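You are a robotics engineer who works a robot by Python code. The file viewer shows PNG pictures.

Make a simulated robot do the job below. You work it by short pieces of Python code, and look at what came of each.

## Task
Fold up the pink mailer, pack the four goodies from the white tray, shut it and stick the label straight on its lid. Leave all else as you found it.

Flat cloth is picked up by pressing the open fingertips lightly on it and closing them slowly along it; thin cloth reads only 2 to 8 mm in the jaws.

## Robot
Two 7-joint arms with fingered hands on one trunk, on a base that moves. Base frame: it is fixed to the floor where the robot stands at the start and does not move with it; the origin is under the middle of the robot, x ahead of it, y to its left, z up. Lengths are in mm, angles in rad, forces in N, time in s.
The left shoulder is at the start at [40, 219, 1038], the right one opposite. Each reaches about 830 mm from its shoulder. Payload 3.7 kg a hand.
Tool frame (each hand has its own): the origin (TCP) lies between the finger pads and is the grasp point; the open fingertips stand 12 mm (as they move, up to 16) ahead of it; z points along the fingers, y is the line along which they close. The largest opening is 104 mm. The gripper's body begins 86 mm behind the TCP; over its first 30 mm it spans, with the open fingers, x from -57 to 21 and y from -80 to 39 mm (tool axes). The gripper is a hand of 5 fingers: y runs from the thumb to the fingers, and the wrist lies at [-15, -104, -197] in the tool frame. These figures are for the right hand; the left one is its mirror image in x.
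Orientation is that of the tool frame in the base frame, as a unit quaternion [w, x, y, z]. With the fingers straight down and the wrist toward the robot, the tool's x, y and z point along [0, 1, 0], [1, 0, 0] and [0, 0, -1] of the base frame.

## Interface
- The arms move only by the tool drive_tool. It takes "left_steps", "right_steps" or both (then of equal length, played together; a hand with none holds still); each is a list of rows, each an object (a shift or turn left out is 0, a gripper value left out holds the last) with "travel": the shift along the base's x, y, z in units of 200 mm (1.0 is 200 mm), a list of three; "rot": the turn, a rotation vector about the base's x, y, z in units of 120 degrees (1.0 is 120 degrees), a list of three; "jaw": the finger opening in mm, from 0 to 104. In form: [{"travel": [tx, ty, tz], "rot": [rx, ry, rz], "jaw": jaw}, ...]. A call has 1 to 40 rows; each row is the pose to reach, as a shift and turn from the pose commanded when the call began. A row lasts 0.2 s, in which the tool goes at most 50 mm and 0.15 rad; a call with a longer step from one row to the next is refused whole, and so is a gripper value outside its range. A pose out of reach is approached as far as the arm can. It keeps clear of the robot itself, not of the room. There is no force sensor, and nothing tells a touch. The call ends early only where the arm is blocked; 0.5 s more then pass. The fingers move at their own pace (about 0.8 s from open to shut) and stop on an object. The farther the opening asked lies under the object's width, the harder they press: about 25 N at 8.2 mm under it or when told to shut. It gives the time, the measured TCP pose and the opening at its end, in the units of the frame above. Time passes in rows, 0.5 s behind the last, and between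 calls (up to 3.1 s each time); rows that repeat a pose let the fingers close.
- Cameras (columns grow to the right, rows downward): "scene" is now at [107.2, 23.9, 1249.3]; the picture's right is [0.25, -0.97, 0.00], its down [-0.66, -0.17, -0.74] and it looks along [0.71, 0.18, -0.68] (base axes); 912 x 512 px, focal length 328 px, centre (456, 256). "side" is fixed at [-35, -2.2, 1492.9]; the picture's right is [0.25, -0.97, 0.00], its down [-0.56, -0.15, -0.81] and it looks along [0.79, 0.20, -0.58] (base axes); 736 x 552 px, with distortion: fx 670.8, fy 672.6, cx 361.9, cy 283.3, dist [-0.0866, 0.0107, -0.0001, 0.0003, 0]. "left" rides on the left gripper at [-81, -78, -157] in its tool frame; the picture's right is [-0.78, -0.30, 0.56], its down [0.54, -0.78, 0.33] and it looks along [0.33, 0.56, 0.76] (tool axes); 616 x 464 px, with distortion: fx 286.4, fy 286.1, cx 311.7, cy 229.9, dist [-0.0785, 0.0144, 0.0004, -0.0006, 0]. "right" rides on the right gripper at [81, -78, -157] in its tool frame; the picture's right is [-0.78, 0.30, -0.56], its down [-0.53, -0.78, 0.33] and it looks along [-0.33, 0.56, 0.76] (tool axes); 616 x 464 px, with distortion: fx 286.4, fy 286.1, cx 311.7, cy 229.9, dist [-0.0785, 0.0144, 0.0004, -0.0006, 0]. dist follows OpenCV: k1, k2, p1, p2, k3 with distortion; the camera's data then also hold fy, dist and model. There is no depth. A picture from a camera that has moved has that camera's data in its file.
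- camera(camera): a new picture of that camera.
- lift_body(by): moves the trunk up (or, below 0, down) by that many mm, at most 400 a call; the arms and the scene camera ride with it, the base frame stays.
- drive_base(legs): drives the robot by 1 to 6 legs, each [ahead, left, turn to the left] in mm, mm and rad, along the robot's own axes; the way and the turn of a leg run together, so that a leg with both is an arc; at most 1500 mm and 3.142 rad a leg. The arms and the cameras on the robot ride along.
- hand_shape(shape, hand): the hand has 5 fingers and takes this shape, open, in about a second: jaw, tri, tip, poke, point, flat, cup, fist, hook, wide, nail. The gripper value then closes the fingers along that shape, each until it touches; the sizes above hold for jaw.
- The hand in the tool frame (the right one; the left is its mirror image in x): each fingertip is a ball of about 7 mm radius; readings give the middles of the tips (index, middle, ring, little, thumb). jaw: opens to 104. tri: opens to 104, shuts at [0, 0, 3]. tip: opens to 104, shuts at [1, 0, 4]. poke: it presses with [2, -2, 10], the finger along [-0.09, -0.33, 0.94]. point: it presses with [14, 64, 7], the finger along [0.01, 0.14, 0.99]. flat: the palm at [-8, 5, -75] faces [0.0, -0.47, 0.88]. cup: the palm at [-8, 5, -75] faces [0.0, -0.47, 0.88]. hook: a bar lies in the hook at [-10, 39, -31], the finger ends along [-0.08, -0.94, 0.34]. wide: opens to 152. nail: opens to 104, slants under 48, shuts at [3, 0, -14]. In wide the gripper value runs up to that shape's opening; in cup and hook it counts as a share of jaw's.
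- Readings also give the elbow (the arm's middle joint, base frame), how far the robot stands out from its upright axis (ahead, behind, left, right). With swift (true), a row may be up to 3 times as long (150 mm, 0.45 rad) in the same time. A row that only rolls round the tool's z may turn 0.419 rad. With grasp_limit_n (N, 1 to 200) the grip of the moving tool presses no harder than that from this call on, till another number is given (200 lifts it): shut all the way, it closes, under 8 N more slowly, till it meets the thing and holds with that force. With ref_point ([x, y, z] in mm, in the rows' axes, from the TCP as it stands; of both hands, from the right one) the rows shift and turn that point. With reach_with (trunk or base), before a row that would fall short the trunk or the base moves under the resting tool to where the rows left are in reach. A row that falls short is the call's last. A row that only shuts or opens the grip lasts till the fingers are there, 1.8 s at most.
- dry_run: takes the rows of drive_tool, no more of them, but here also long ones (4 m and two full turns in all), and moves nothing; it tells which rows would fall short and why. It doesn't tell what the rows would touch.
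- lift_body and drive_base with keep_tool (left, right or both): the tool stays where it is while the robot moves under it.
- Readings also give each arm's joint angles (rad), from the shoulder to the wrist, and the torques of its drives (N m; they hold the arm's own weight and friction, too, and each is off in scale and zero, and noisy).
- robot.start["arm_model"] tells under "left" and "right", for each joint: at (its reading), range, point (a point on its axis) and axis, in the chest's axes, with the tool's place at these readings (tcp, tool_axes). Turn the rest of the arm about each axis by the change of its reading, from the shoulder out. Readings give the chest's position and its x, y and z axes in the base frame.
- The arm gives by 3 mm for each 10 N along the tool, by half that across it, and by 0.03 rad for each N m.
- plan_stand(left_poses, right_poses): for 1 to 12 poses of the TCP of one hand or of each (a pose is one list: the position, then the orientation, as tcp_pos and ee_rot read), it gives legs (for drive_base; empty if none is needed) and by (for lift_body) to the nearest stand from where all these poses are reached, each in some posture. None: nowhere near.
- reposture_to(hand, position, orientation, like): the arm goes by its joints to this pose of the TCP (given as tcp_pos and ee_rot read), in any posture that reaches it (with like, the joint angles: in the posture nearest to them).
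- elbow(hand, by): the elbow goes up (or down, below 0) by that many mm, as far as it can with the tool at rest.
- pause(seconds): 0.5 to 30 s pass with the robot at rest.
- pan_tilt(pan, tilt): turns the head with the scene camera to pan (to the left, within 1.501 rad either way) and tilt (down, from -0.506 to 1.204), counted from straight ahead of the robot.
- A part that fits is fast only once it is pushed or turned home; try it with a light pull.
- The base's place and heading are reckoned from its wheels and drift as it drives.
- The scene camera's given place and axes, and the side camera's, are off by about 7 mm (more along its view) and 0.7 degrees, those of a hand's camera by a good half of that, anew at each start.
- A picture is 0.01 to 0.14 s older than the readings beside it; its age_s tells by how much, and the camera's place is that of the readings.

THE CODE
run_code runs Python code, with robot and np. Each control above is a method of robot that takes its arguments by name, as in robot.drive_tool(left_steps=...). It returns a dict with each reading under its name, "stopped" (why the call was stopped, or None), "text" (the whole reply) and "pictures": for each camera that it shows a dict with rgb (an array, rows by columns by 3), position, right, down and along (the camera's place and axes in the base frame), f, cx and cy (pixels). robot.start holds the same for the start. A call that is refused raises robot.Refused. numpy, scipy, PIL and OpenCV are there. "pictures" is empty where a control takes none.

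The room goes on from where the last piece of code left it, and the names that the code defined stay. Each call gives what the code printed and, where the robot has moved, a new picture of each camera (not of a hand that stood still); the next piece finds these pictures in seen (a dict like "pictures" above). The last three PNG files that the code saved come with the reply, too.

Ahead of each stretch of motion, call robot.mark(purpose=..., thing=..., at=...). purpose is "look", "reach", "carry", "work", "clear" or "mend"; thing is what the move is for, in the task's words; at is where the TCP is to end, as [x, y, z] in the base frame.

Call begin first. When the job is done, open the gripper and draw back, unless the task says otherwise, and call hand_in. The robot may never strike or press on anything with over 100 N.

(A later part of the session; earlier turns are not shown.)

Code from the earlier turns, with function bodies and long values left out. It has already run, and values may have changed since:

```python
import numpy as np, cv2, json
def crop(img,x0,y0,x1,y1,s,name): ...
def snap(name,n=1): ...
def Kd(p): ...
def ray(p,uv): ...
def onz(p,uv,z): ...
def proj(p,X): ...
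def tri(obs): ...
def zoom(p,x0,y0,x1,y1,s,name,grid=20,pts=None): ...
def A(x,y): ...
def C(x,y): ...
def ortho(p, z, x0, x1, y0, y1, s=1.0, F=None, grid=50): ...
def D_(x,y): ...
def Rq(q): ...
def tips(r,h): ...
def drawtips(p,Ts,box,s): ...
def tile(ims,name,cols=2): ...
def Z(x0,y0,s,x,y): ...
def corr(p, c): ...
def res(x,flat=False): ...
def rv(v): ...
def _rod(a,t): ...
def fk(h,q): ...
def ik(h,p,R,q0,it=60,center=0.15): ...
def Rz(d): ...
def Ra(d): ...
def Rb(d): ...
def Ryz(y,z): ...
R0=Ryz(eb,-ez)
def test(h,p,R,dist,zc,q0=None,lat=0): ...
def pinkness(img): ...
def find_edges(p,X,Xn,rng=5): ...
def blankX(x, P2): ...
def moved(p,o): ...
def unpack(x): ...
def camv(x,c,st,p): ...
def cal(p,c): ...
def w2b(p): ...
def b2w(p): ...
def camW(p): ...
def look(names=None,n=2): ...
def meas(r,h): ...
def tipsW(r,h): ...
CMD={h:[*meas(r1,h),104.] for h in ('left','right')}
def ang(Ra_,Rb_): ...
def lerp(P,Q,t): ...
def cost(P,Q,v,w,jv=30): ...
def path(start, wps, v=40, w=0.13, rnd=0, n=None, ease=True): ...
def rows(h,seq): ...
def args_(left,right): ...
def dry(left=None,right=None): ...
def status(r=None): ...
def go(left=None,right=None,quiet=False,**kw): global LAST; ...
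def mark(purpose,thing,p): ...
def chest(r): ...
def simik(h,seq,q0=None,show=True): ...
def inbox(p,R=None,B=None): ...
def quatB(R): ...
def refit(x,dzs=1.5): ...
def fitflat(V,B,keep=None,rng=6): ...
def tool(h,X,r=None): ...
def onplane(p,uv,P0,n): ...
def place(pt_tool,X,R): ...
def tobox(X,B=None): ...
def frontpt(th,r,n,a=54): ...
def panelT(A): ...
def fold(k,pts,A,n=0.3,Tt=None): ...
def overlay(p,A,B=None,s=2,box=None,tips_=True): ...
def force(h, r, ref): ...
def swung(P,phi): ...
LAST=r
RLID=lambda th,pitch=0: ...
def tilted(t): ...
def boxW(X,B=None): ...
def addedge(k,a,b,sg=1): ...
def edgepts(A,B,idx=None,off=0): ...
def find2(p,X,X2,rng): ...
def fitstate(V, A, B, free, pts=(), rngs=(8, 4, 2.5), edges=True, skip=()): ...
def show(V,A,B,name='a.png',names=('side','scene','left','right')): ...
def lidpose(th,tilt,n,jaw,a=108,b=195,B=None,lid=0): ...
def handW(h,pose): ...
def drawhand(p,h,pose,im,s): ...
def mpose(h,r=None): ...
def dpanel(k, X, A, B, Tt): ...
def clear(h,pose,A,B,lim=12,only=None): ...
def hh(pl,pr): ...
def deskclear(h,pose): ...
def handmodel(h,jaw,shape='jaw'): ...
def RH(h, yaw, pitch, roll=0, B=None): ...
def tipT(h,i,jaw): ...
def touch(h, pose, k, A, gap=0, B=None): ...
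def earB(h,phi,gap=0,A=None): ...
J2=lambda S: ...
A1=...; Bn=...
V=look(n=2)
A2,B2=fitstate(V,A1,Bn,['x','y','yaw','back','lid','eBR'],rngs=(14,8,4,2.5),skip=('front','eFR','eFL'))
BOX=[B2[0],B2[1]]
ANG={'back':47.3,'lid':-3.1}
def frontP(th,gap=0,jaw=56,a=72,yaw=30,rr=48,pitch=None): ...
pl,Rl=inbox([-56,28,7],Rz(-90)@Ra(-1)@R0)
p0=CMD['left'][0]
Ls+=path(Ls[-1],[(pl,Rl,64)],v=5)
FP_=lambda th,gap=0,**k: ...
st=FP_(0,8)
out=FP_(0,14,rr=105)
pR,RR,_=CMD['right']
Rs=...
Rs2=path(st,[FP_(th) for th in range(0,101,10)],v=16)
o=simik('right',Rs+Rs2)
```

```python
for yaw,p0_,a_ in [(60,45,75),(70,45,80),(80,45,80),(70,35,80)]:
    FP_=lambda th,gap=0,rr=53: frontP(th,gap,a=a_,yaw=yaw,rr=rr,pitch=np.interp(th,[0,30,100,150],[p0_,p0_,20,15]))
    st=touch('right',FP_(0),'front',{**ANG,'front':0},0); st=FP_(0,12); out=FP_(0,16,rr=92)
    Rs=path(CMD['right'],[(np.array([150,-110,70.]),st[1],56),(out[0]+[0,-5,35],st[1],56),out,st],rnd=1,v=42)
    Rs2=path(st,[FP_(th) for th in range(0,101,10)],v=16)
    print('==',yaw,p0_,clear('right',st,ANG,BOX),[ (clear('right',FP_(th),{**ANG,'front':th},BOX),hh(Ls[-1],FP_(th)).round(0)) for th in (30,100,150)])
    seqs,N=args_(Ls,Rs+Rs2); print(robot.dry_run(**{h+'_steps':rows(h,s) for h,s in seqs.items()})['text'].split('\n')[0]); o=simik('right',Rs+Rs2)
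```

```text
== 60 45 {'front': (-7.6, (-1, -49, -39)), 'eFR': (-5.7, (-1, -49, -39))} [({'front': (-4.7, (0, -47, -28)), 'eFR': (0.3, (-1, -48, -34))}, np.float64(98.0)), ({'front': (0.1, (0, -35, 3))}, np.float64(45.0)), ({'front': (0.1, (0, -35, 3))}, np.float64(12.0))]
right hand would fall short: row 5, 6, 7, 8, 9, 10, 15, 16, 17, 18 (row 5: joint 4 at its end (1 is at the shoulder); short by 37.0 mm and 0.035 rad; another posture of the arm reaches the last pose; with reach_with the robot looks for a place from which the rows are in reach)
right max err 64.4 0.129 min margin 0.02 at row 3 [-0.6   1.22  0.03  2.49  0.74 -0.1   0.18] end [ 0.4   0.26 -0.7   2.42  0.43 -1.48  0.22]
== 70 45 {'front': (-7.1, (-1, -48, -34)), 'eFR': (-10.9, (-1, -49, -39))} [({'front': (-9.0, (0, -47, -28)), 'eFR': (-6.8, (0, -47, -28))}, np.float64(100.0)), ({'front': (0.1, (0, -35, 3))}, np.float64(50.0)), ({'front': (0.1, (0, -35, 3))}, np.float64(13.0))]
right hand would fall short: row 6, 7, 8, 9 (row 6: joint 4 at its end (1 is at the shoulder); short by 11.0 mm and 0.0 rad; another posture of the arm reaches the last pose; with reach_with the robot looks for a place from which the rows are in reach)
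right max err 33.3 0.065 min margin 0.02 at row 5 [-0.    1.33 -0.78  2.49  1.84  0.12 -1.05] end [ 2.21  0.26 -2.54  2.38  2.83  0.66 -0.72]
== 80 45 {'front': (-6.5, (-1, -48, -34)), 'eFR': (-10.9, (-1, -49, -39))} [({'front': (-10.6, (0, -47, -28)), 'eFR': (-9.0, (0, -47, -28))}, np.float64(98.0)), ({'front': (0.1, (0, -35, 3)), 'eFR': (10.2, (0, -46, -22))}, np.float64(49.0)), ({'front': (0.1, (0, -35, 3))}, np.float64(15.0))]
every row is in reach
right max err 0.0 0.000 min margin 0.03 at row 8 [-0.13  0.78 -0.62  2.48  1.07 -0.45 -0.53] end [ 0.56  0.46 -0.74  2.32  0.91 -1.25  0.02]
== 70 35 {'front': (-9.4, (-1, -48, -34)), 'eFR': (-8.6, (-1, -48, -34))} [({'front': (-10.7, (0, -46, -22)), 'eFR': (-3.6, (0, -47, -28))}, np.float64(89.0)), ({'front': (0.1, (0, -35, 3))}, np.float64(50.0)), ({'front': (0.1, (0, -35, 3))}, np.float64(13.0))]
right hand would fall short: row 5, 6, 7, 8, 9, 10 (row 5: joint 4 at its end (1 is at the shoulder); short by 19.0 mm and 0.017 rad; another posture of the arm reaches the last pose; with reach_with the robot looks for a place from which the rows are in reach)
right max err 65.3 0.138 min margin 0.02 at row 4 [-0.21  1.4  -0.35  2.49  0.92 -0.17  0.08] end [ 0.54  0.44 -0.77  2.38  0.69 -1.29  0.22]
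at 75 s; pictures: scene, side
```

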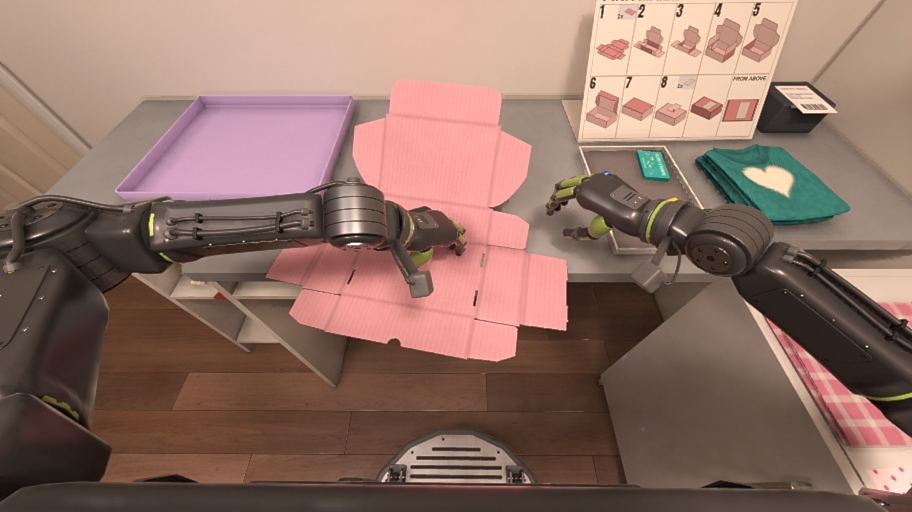

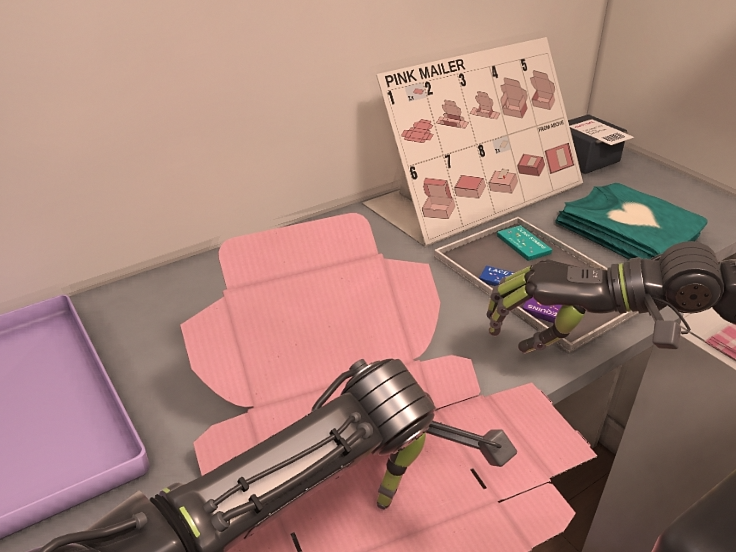

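```python
def lift(by,**k):
    global LAST
    z0=LAST['chest position'][2]
    r=robot.lift_body(by=by,**k); LAST=r
    keep=k.get('keep_tool')
    for h in CMD:
        if keep not in (h,'both'): CMD[h][0]=CMD[h][0]+[0,0,by]
    status(r); return r
mark('mend','pink mailer',CMD['left'][0]+[0,0,60])
r=lift(60)
V=look(n=2)
A2,B2=fitstate(V,A2,B2,['x','y','yaw','tilt','back','lid'],rngs=(10,6,4,2.5),skip=('front','eFR','eFL'))
```

```text
left p [-44.1   8.6  65.2] err [-1.3 -1.1 -0.1] rot err [-0.2  0.2 -0.1] gap 85.5 q [ 1.3   0.65 -1.54  2.11  0.85 -1.12  0.62]
   tips [[-5.8, 49.5, 4.7], [11.2, 49.5, 3.7], [27.0, 49.2, 0.1], [42.6, 50.7, -15.1], [0.8, -50.3, 3.4]] tq [12.35, 0.48, 6.16, 1.38, -0.43, 0.42, 0.15]
right p [171.7  55.8 129.4] err [ 1.9  0.7 -0.7] rot err [-0.1  0.3 -0. ] gap 30.4 q [ 0.32  1.07 -0.44  2.18  1.04 -0.61  0.1 ]
   tips [[5.2, 21.3, 3.9], [-11.4, 21.7, 3.7], [-28.5, 22.6, -0.7], [-41.6, 25.2, -12.9], [0.1, -23.4, 2.8]] tq [10.22, 9.37, 3.47, 2.65, 0.03, 1.26, 0.11]
t 76.1 stopped None chest [213.4, -248.9, 1208.9]
fit {'x': -70.4, 'y': 7.7, 'yaw': -10.5, 'tilt': 0.4, 'back': 48.0, 'lid': -4.8} {'inR': 63, 'eBR': 59, 'dustR': 83, 'tuck': 135, 'dustL': 52, 'inL': 39, 'eBL': 24} pts
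at 76 s; pictures: scene, right, left, side
```

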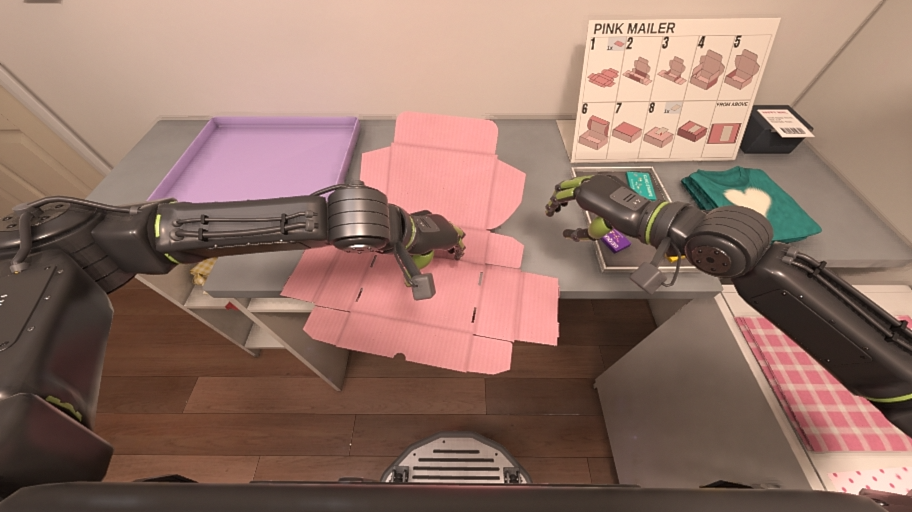

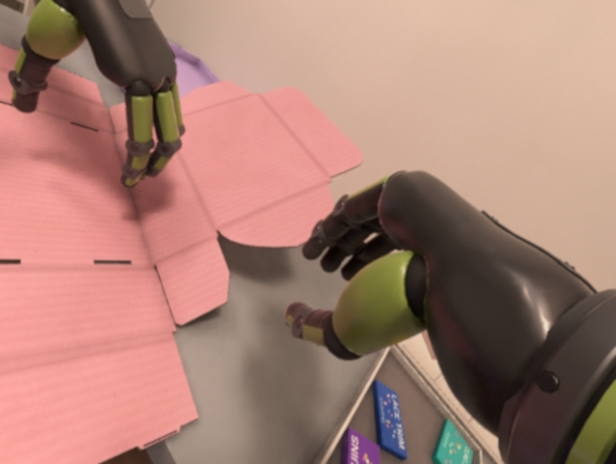

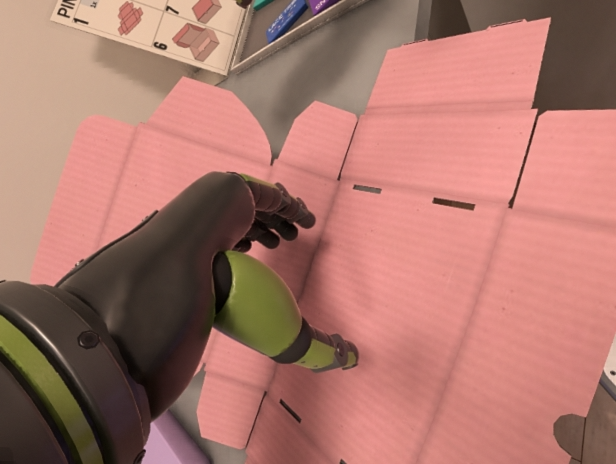

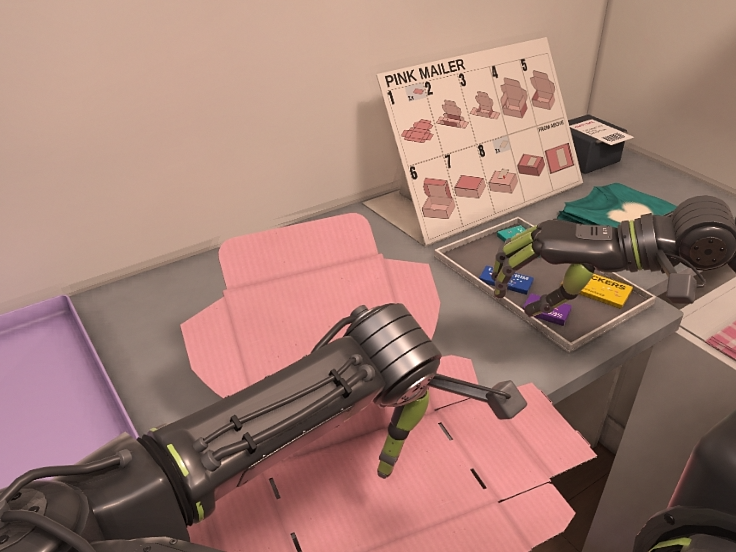

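```python
def dry(left=None,right=None):
    seqs,N=args_(left,right)
    if N>40:
        idx=np.unique(np.linspace(0,N-1,40).round().astype(int)); seqs={h:[s[i] for i in idx] for h,s in seqs.items()}
    t=robot.dry_run(**{h+'_steps':rows(h,s) for h,s in seqs.items()})['text']; print(N,'rows:','\n'.join(l for l in t.split('\n') if 'fingertips' not in l))
Ls=path(CMD['left'],[(pl+[8,-5,45],Rl,64),(pl+[0,0,10],Rl,64,20)],rnd=2); Ls+=path(Ls[-1],[(pl,Rl,64)],v=5)
print([clear('left',P_,ANG,BOX,only=['back','lid','eBL','dustL']) for P_ in Ls])
for yaw,p0_,a_ in [(50,66,70),(60,68,70)]:
    FP_=lambda th,gap=0,rr=52: frontP(th,gap,a=a_,yaw=yaw,rr=rr,pitch=np.interp(th,[0,40,100,150],[p0_,p0_,25,15]))
    st=FP_(0,10); out=FP_(0,14,rr=92)
    Rs=path(CMD['right'],[(np.array([120,-85,85.]),RH('right',70,65),56),(out[0]+[0,-5,40],st[1],56),out,st],rnd=1,v=42)
    Rs2=path(st,[FP_(th) for th in range(0,151,10)],v=16)
    print('==',yaw,p0_,[clear('right',P_,ANG,BOX) for P_ in Rs],[ (clear('right',FP_(th),{**ANG,'front':th},BOX),hh(Ls[-1],FP_(th)).round(0)) for th in (30,100,150)])
    dry(Ls,Rs+Rs2); o=simik('right',Rs+Rs2)
```

```text
[{}, {}, {}, {}, {}, {}, {}, {}, {}, {}, {'back': (11.0, (43, 41, -12))}, {'back': (8.7, (43, 41, -12))}, {'back': (7.6, (43, 41, -12))}]
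== 50 66 [{}, {}, {}, {}, {}, {}, {}, {}, {}, {}, {}, {'front': (6.6, (-1, -48, -34)), 'eFR': (9.4, (-1, -49, -39))}] [({'front': (0.1, (0, -35, 3)), 'eFR': (11.9, (-1, -49, -39))}, np.float64(119.0)), ({'front': (0.1, (0, -35, 3))}, np.float64(48.0)), ({'front': (0.1, (0, -35, 3))}, np.float64(10.0))]
25 rows: every row is in reach
right max err 92.1 0.400 min margin 0.02 at row 20 [ 0.91  0.62 -1.59  2.4   2.84  1.17 -1.93] end [ 2.07 -0.05 -2.55  2.23  2.84  0.94 -0.53]
== 60 68 [{}, {}, {}, {}, {}, {}, {}, {}, {}, {}, {}, {'front': (5.0, (-1, -50, -45)), 'eFR': (4.7, (-2, -47, -61))}] [({'front': (0.1, (0, -35, 3)), 'eFR': (6.5, (-1, -49, -39))}, np.float64(118.0)), ({'front': (0.1, (0, -35, 3))}, np.float64(47.0)), ({'front': (0.1, (0, -35, 3))}, np.float64(7.0))]
25 rows: every row is in reach
right max err 0.0 0.000 min margin 0.13 at row 19 [-0.24  0.04 -0.42  2.38  0.47 -1.   -0.48] end [ 0.22  0.15 -0.58  2.16  0.4  -1.34 -0.1 ]
at 76 s; pictures: scene, side
```

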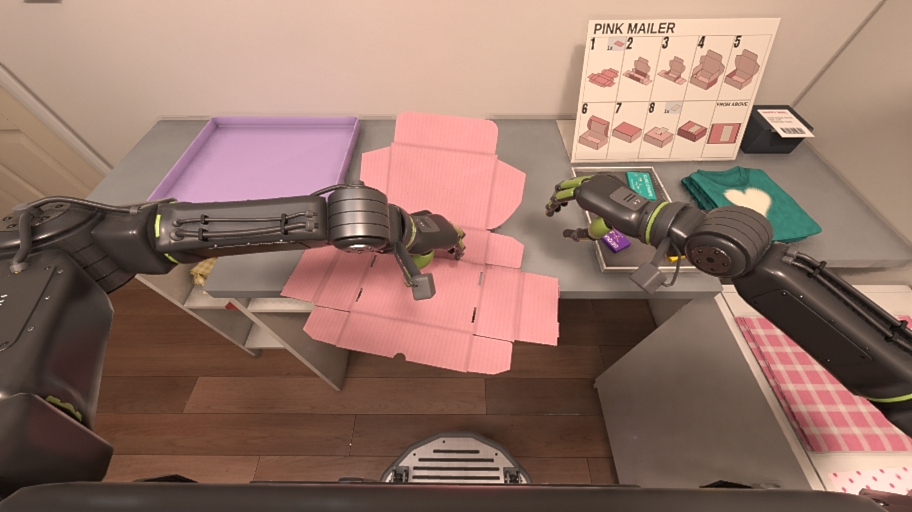

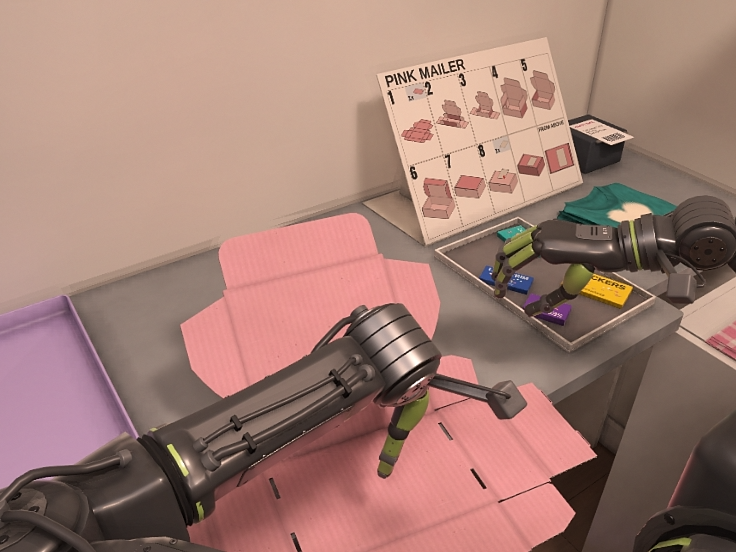

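```python
FP_=lambda th,gap=0,rr=52: frontP(th,gap,a=72,yaw=np.interp(th,[0,90,140],[56,56,38]),rr=rr,pitch=np.interp(th,[0,40,100,150],[67,67,25,12]))
st=FP_(0,10); out=FP_(0,14,rr=92)
Rs=path(CMD['right'],[(np.array([120,-85,85.]),RH('right',70,65),56),(out[0]+[0,-5,40],st[1],56),out,st],rnd=1,v=42)
Rs2=path(st,[FP_(th) for th in range(0,51,10)],v=14)
mark('reach','front wall of the mailer',st[0])
r=go(Ls,Rs,quiet=True)
mark('work','front wall of the mailer',Rs2[-1][0])
r=go(right=Rs2)
V=look(n=2)
A2,B2=fitstate(V,{**ANG,'front':50},B2,['x','y','yaw','tilt','back','lid'],rngs=(10,6,4,2.5),skip=('front','eFR','eFL'))
show(V,A2,B2)
```

```text
left p [-119.9   47.1   17.9] err [ 0.5  1.3 10.9] rot err [-0.1 -1.6  0.4] gap 64.4 q [ 1.24  0.72 -1.49  1.52  1.92 -1.07 -1.14]
   tips [[-5.9, 39.7, 3.6], [10.5, 39.0, 3.2], [26.7, 39.9, 0.4], [43.0, 41.4, -12.3], [0.3, -40.3, 3.1]] tq [6.0, 0.69, -0.5, -0.09, -1.3, -1.2, -0.25]
right p [ -27.2 -109.1   68.8] err [ 4.1 -1.5  3.3] rot err [0.1 0.1 0.1] gap 56.9 q [-0.25  0.6  -0.81  2.24  1.36  0.18 -1.18]
   tips [[5.9, 34.4, 3.3], [-11.8, 35.9, 3.6], [-27.5, 36.5, -0.6], [-42.6, 37.4, -11.8], [-0.6, -36.1, 3.5]] tq [4.81, 0.03, 1.07, 6.64, -0.56, 1.34, 0.0]
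t 82.2 stopped None chest [211.4, -250.9, 1208.2]
fit {'x': -70.6, 'y': 12.1, 'yaw': -10.5, 'tilt': -1.1, 'back': 44.2, 'lid': -7.3} {'inR': 38, 'eBR': 60, 'dustR': 67, 'tuck': 94, 'inL': 42, 'eBL': 29, 'dustL': 40} pts
at 82 s; pictures: scene, right, left, side, a.png
```

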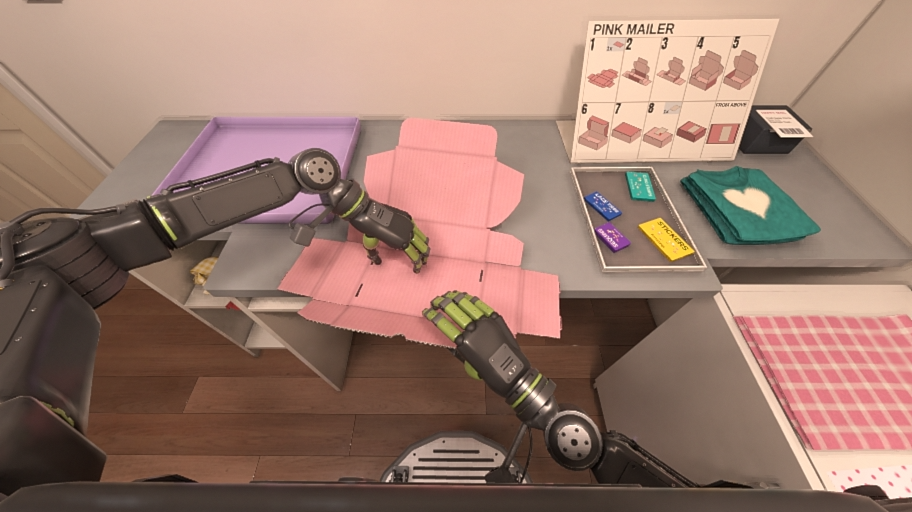

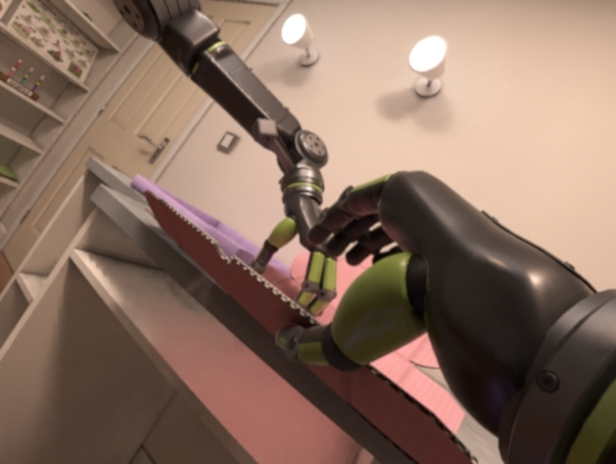

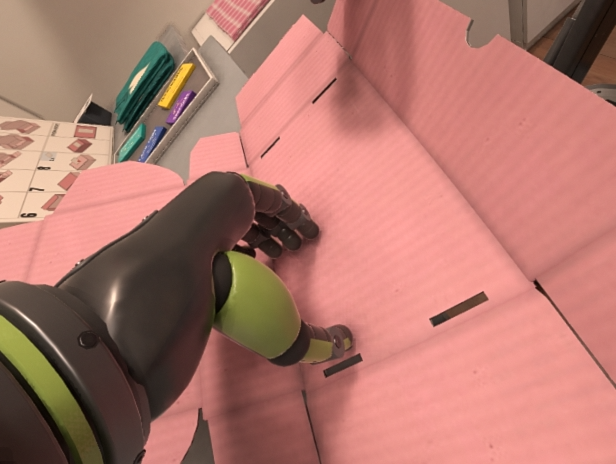

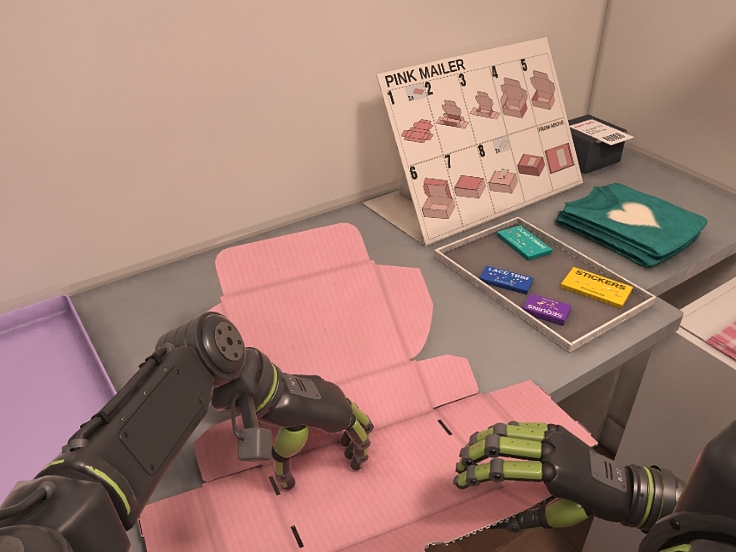

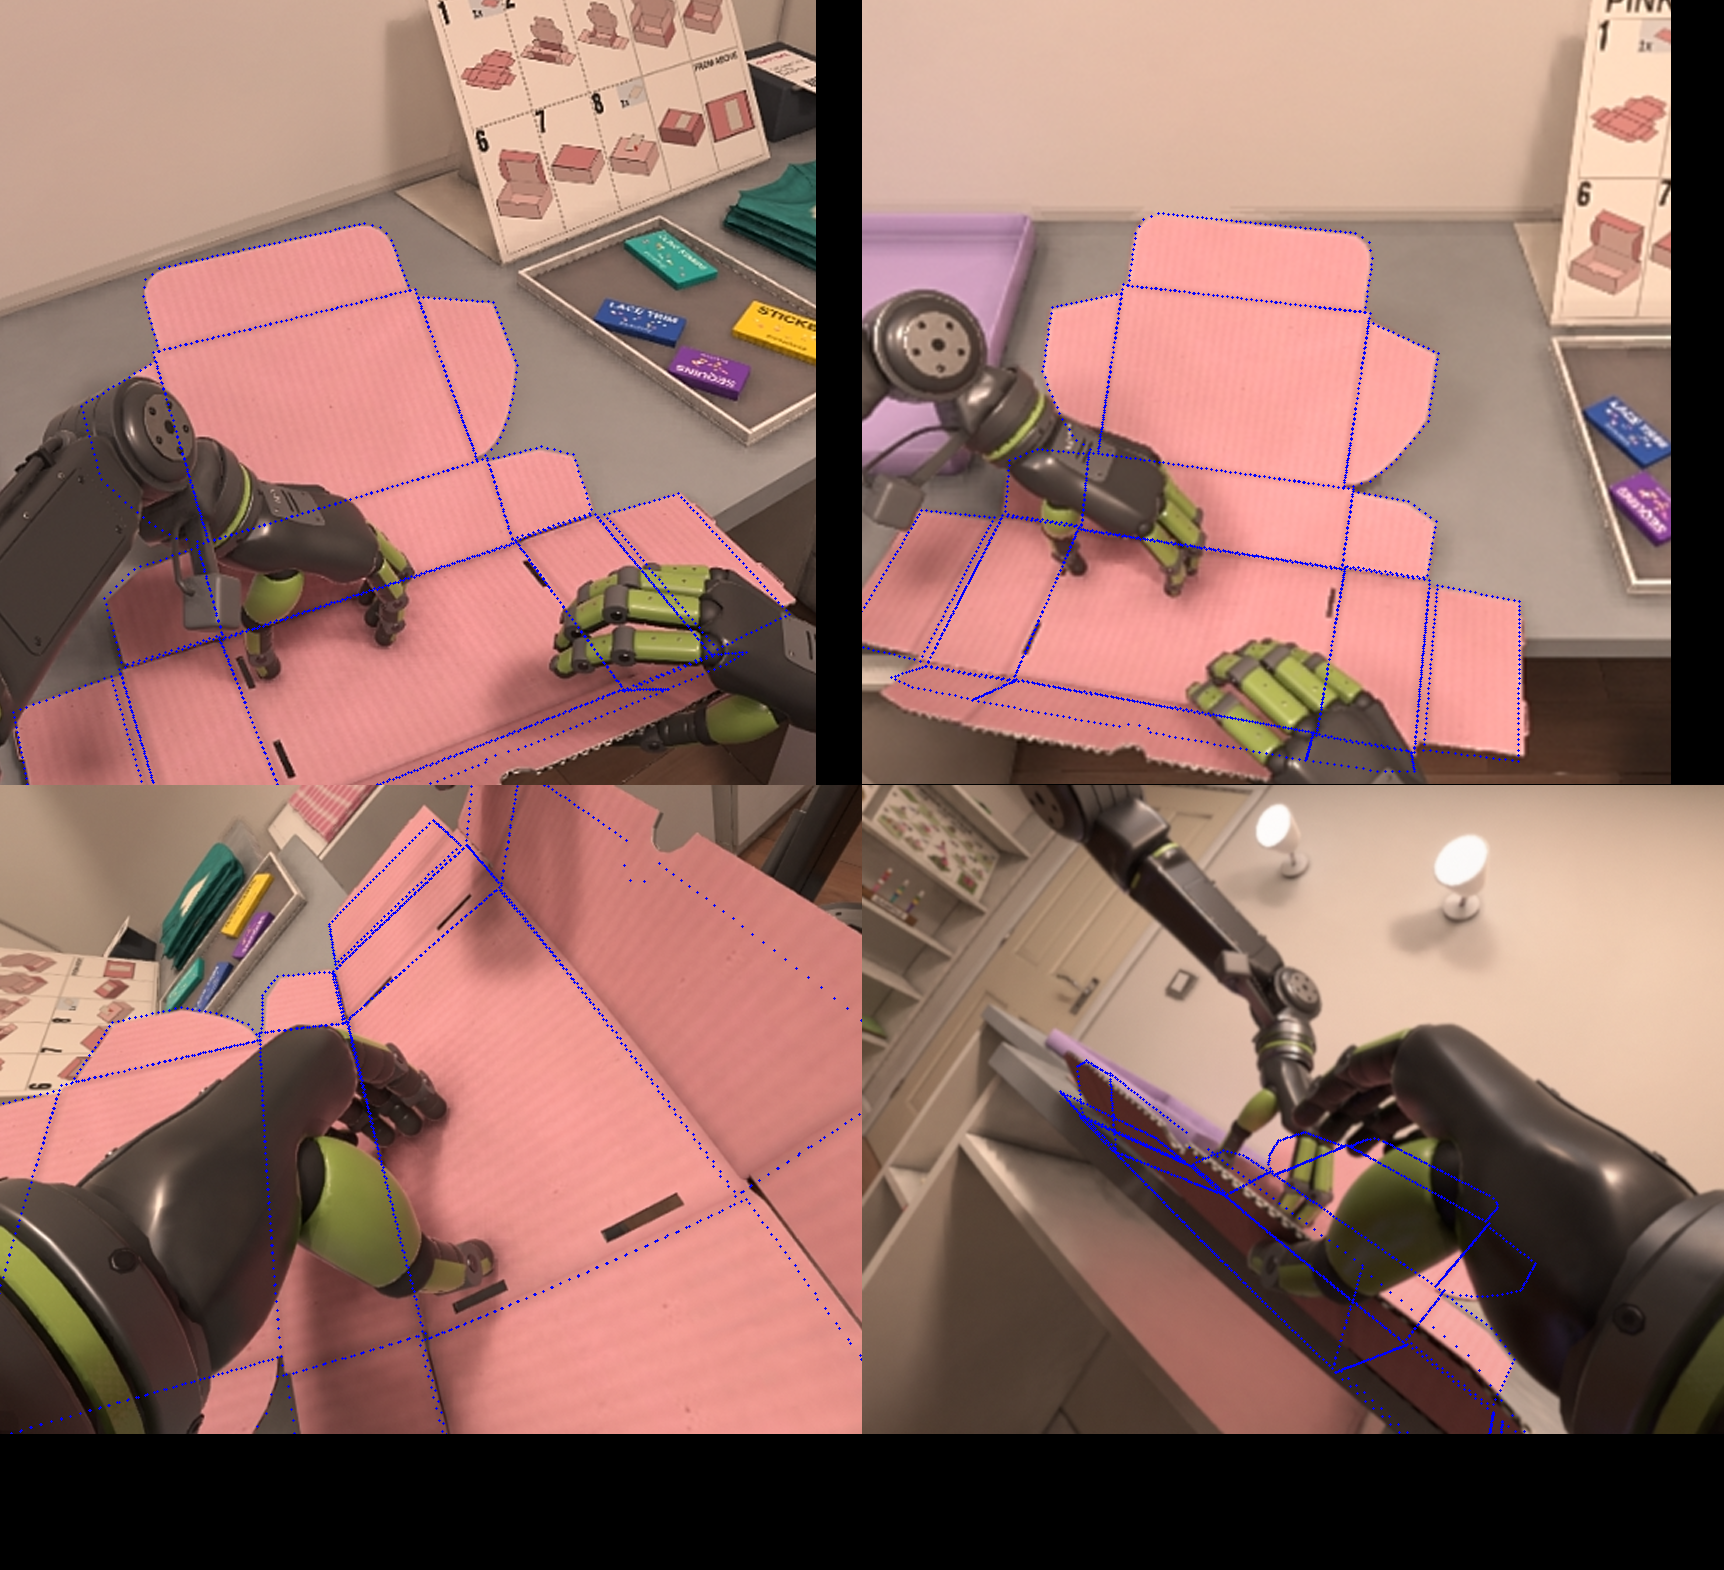

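```python
BOX=[np.array([-70.5,10.,0]),-10.5]
Rs2=path(CMD['right'],[FP_(th,rr=51) for th in (60,70,80,90,100,105)],v=14)
mark('work','front wall of the mailer',Rs2[-1][0])
r=go(right=Rs2)
V=look(n=2)
A2,B2=fitstate(V,{**ANG,'front':103},[BOX[0],BOX[1],0],['x','y','yaw','back','lid'],rngs=(10,6,4,2.5),skip=('front','eFR','eFL'))
show(V,A2,B2)
```

```text
left p [-120.3   46.6   11.7] err [0.2 0.9 4.7] rot err [ 0.  -1.1  0.4] gap 63.1 q [ 1.23  0.71 -1.5   1.52  1.9  -1.06 -1.13]
   tips [[-7.1, 37.9, 3.9], [11.6, 39.6, 3.0], [26.7, 39.9, 0.4], [43.0, 41.4, -12.3], [0.3, -40.3, 3.1]] tq [10.2, 1.32, 2.09, 0.54, -0.36, -0.98, -0.09]
right p [-30.  -47.9  70.8] err [1.9 0.2 2.9] rot err [-0.  -0.  -0.2] gap 53.7 q [-0.11 -0.08 -0.48  2.37  0.15 -1.28 -0.26]
   tips [[5.9, 34.4, 3.3], [-11.8, 35.9, 3.6], [-27.5, 36.5, -0.6], [-42.6, 37.4, -11.8], [-1.7, -32.8, 2.3]] tq [7.14, -5.22, -0.79, 4.98, 0.04, 1.86, -0.02]
t 84.1 stopped None chest [211.0, -248.7, 1207.3]
fit {'x': -66.2, 'y': 21.1, 'yaw': -4.2, 'back': 46.0, 'lid': -4.8} {'inR': 42, 'eBR': 60, 'dustR': 76, 'tuck': 124, 'inL': 71, 'eBL': 36, 'dustL': 38} pts
at 84 s; pictures: scene, right, left, side, a.png
```

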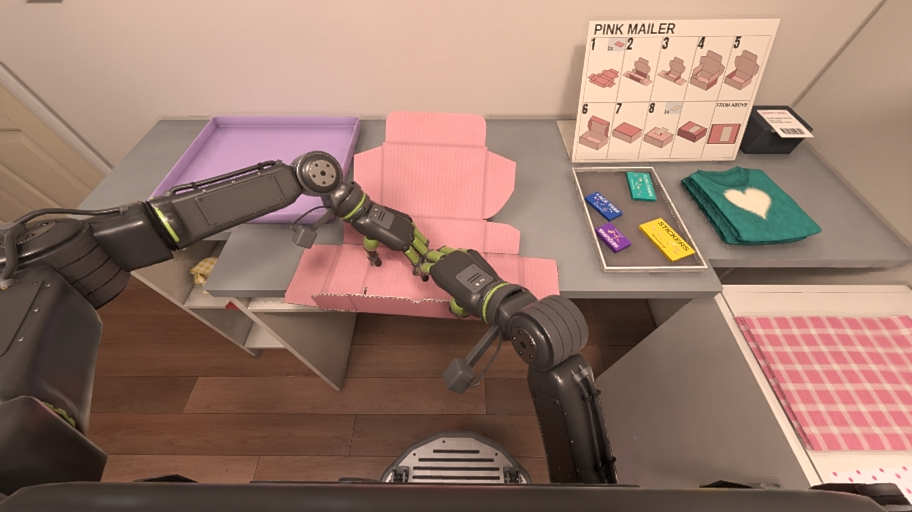

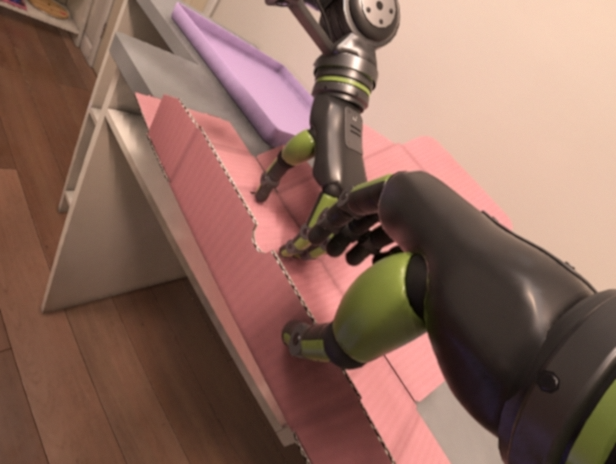

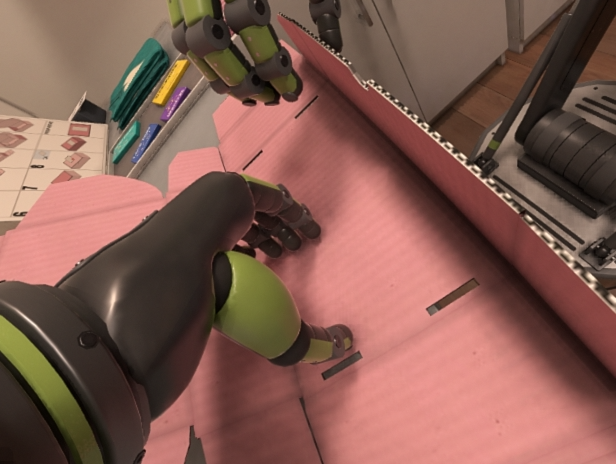

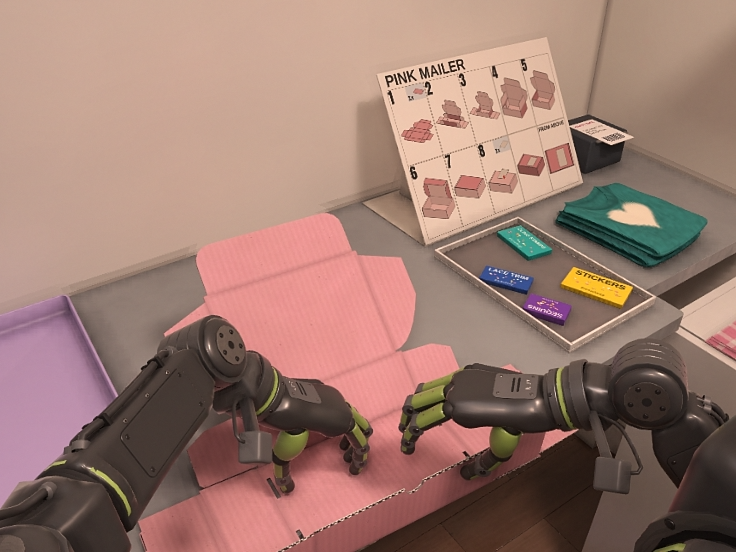

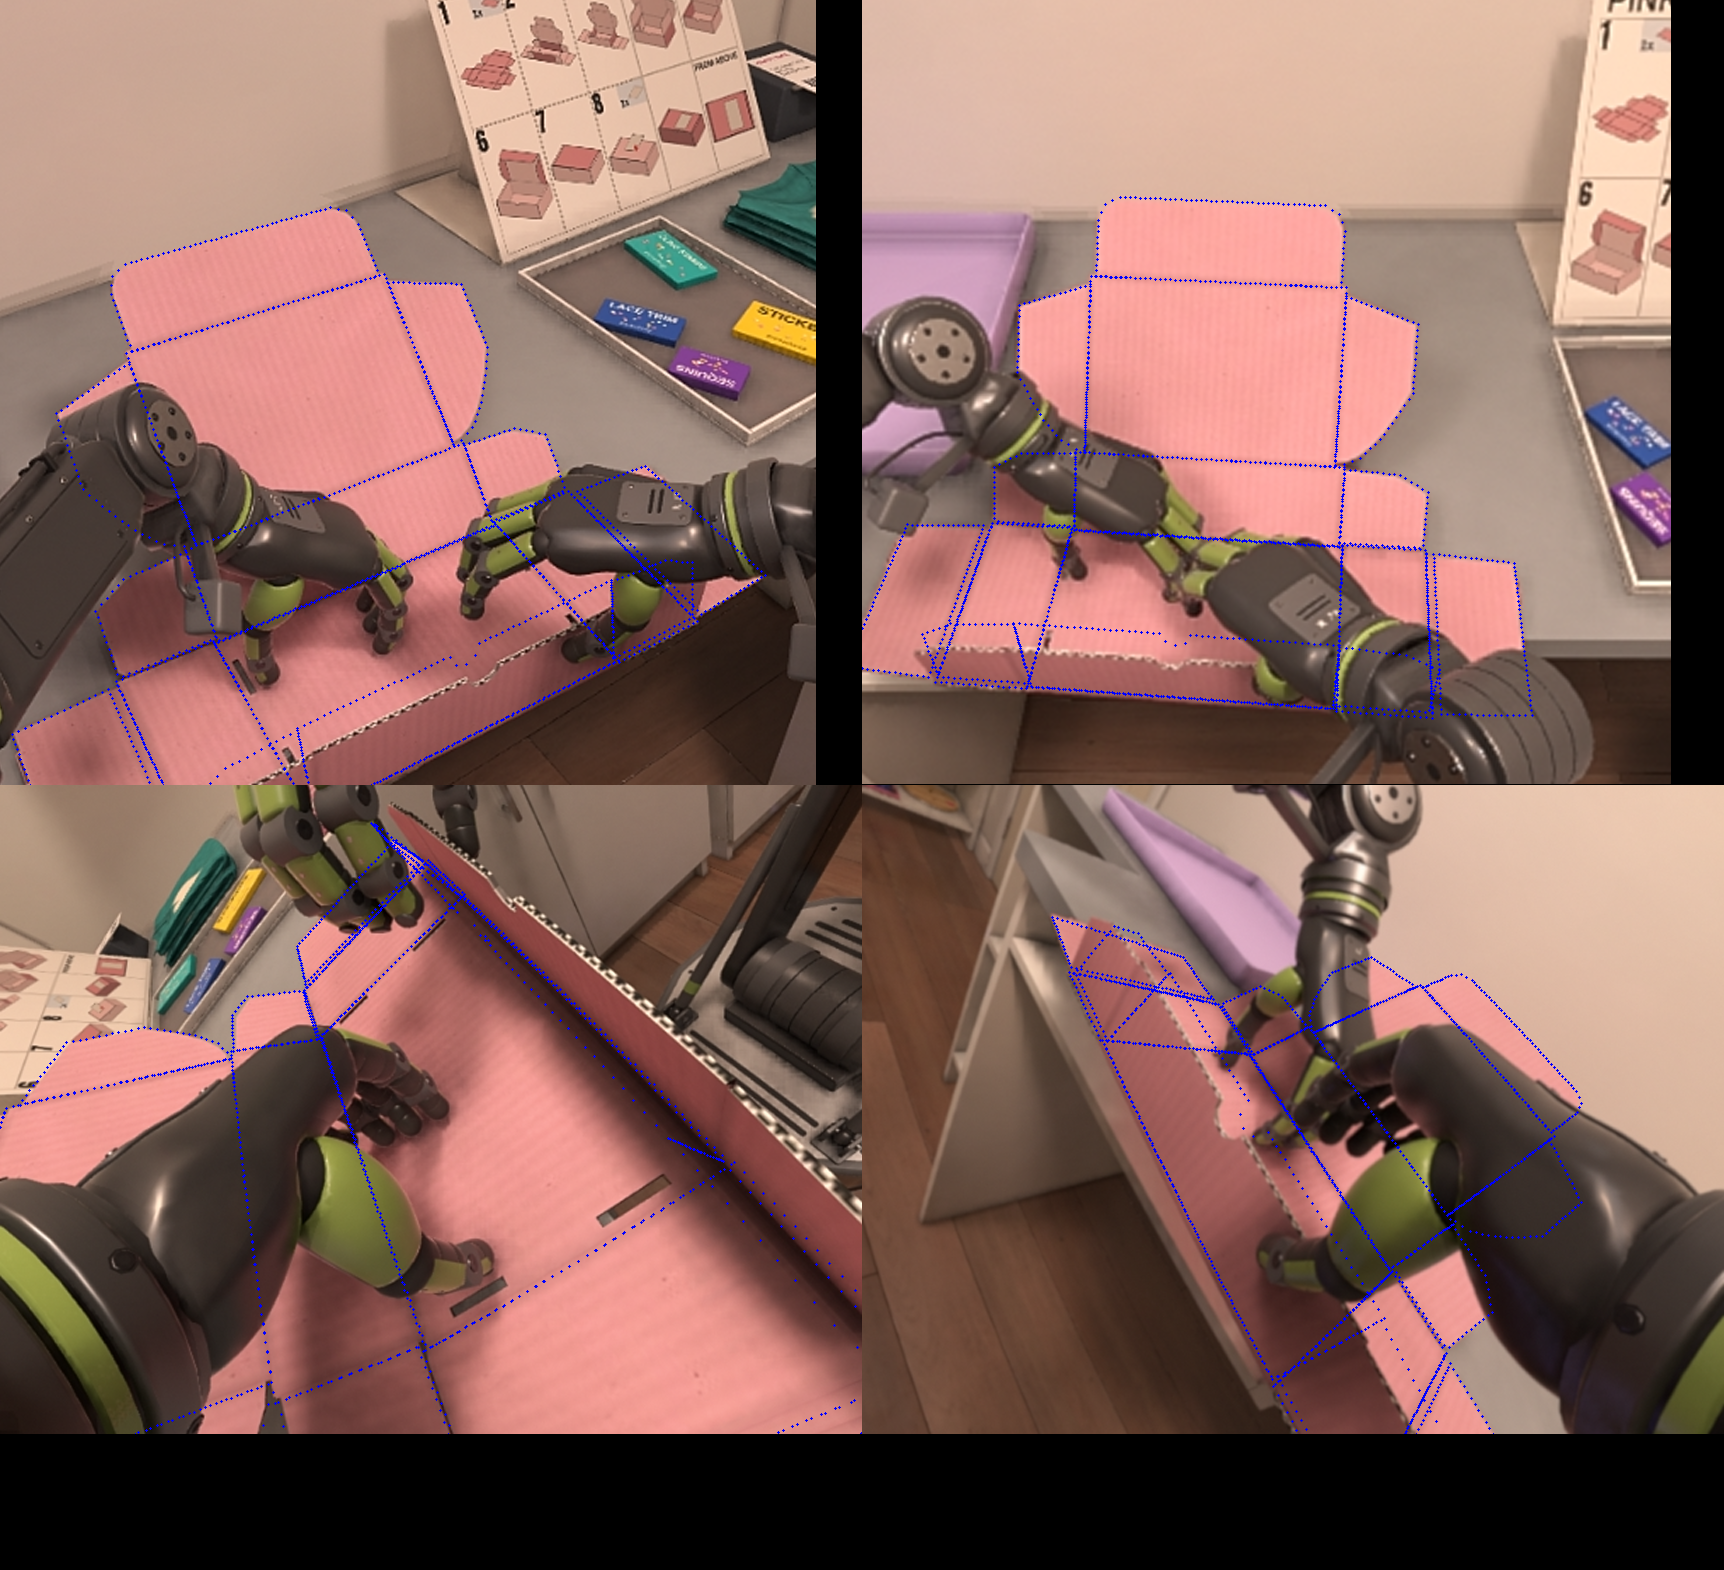

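```python
A2,B2=fitstate(V,{**A2,'front':85},B2,['front'],pts=[('right','front',(10.5,-142),(275,252)),('side','front',(10.5,-142),(420,487)),('scene','front',(-112.5,-142),(348,296))],edges=False)
BOX=[B2[0],B2[1]]; ANG={k:A2[k] for k in('back','lid')}
Ls=path(CMD['left'],[(CMD['left'][0]-[0,0,4.5],CMD['left'][1],64)],n=2)
FP_=lambda th,gap=0,rr=52: frontP(th,gap,a=np.interp(th,[90,140],[70,66]),yaw=np.interp(th,[0,90,140],[50,50,28]),rr=rr,pitch=np.interp(th,[0,40,85,140],[67,67,24,14]))
Rs2=[tuple(CMD['right'])]+path(CMD['right'],[FP_(th,rr=53) for th in (95,105,115,125,135,145,152)],v=12)
for th in (100,120,140,152): print(th,clear('right',FP_(th),{**ANG,'front':th},BOX),hh(mpose('left'),FP_(th)).round(0),clear('left',mpose('left'),{**ANG,'front':th},BOX,only=['front','eFL']))
dry(Ls,Rs2)
```

```text
fit {'front': 85.9} {} pts [-4.  -2.9  2.8 -6.  -0.6 -1.9]
100 {'front': (0.1, (0, -35, 3))} 38.0 {}
120 {'front': (0.1, (0, -35, 3))} 23.0 {}
140 {'front': (0.1, (0, -35, 3))} 12.0 {}
152 {'front': (0.1, (0, -35, 3))} 8.0 {}
9 rows: every row is in reach
at 84 s; pictures: scene, side
```

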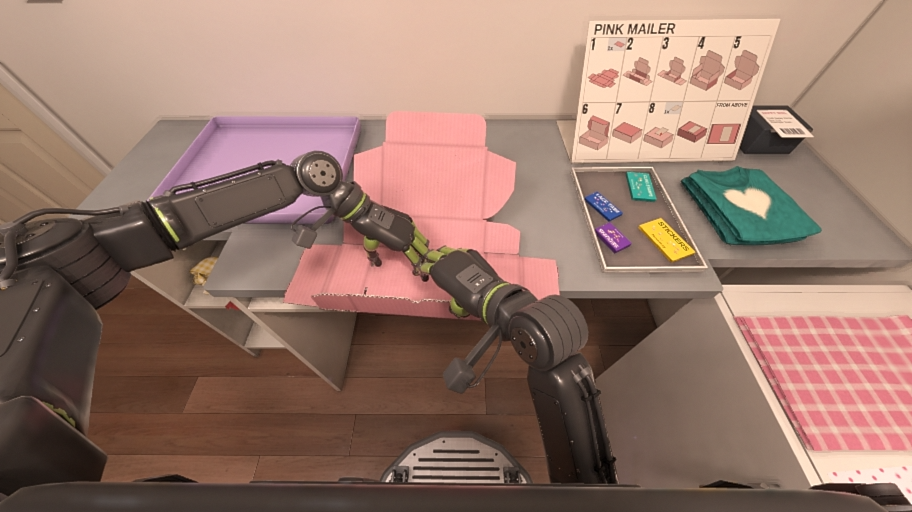

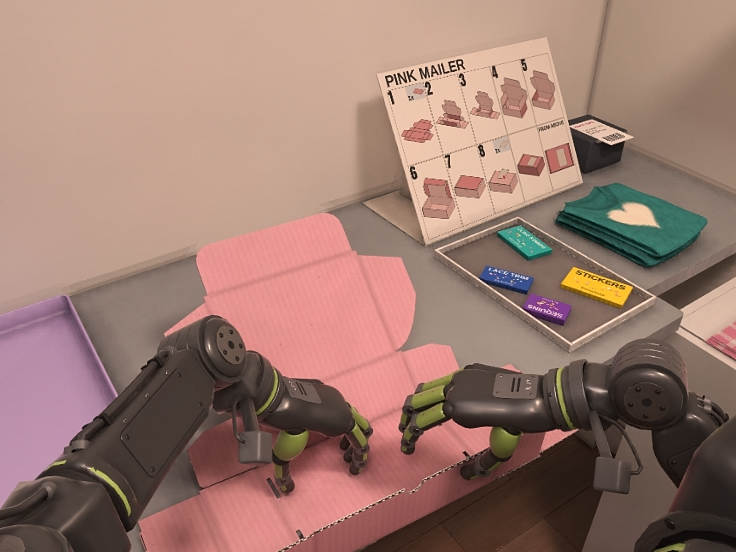

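```python
mark('work','front wall of the mailer',Rs2[-1][0])
r=go(Ls,Rs2)
V=look(n=2)
A2,B2=fitstate(V,{**ANG,'front':150},[BOX[0],BOX[1],0],['x','y','yaw','back','lid'],rngs=(10,6,4,2.5),skip=('front','eFR','eFL'))
show(V,A2,B2)
```

```text
left p [-121.3   45.6   12. ] err [-0.8 -0.1  9.5] rot err [ 0.4 -1.1  0.3] gap 63.6 q [ 1.23  0.72 -1.5   1.52  1.9  -1.06 -1.14]
   tips [[-5.7, 40.1, 3.9], [11.6, 39.6, 3.0], [26.7, 39.9, 0.4], [43.0, 41.4, -12.3], [0.3, -40.3, 3.1]] tq [7.37, 1.57, 0.24, 0.58, -0.69, -1.07, -0.02]
right p [-15.9  13.8  52.6] err [-0.1 -1.5  9.1] rot err [-0.6  0.1 -0.2] gap 57.0 q [ 0.24  0.07 -0.65  2.16 -0.04 -1.46  0.3 ]
   tips [[5.9, 34.4, 3.3], [-11.8, 35.9, 3.6], [-27.5, 36.5, -0.6], [-42.6, 37.4, -11.8], [0.0, -38.5, 3.2]] tq [8.72, -0.61, 1.11, 1.33, -2.04, 0.9, -0.43]
t 86.4 stopped None chest [209.7, -250.4, 1207.4]
fit {'x': -66.2, 'y': 22.1, 'yaw': -3.7, 'back': 46.1, 'lid': -4.7} {'inR': 46, 'eBR': 35, 'dustR': 80, 'tuck': 131, 'inL': 61, 'eBL': 30, 'dustL': 40} pts
at 86 s; pictures: scene, right, side, a.png
```

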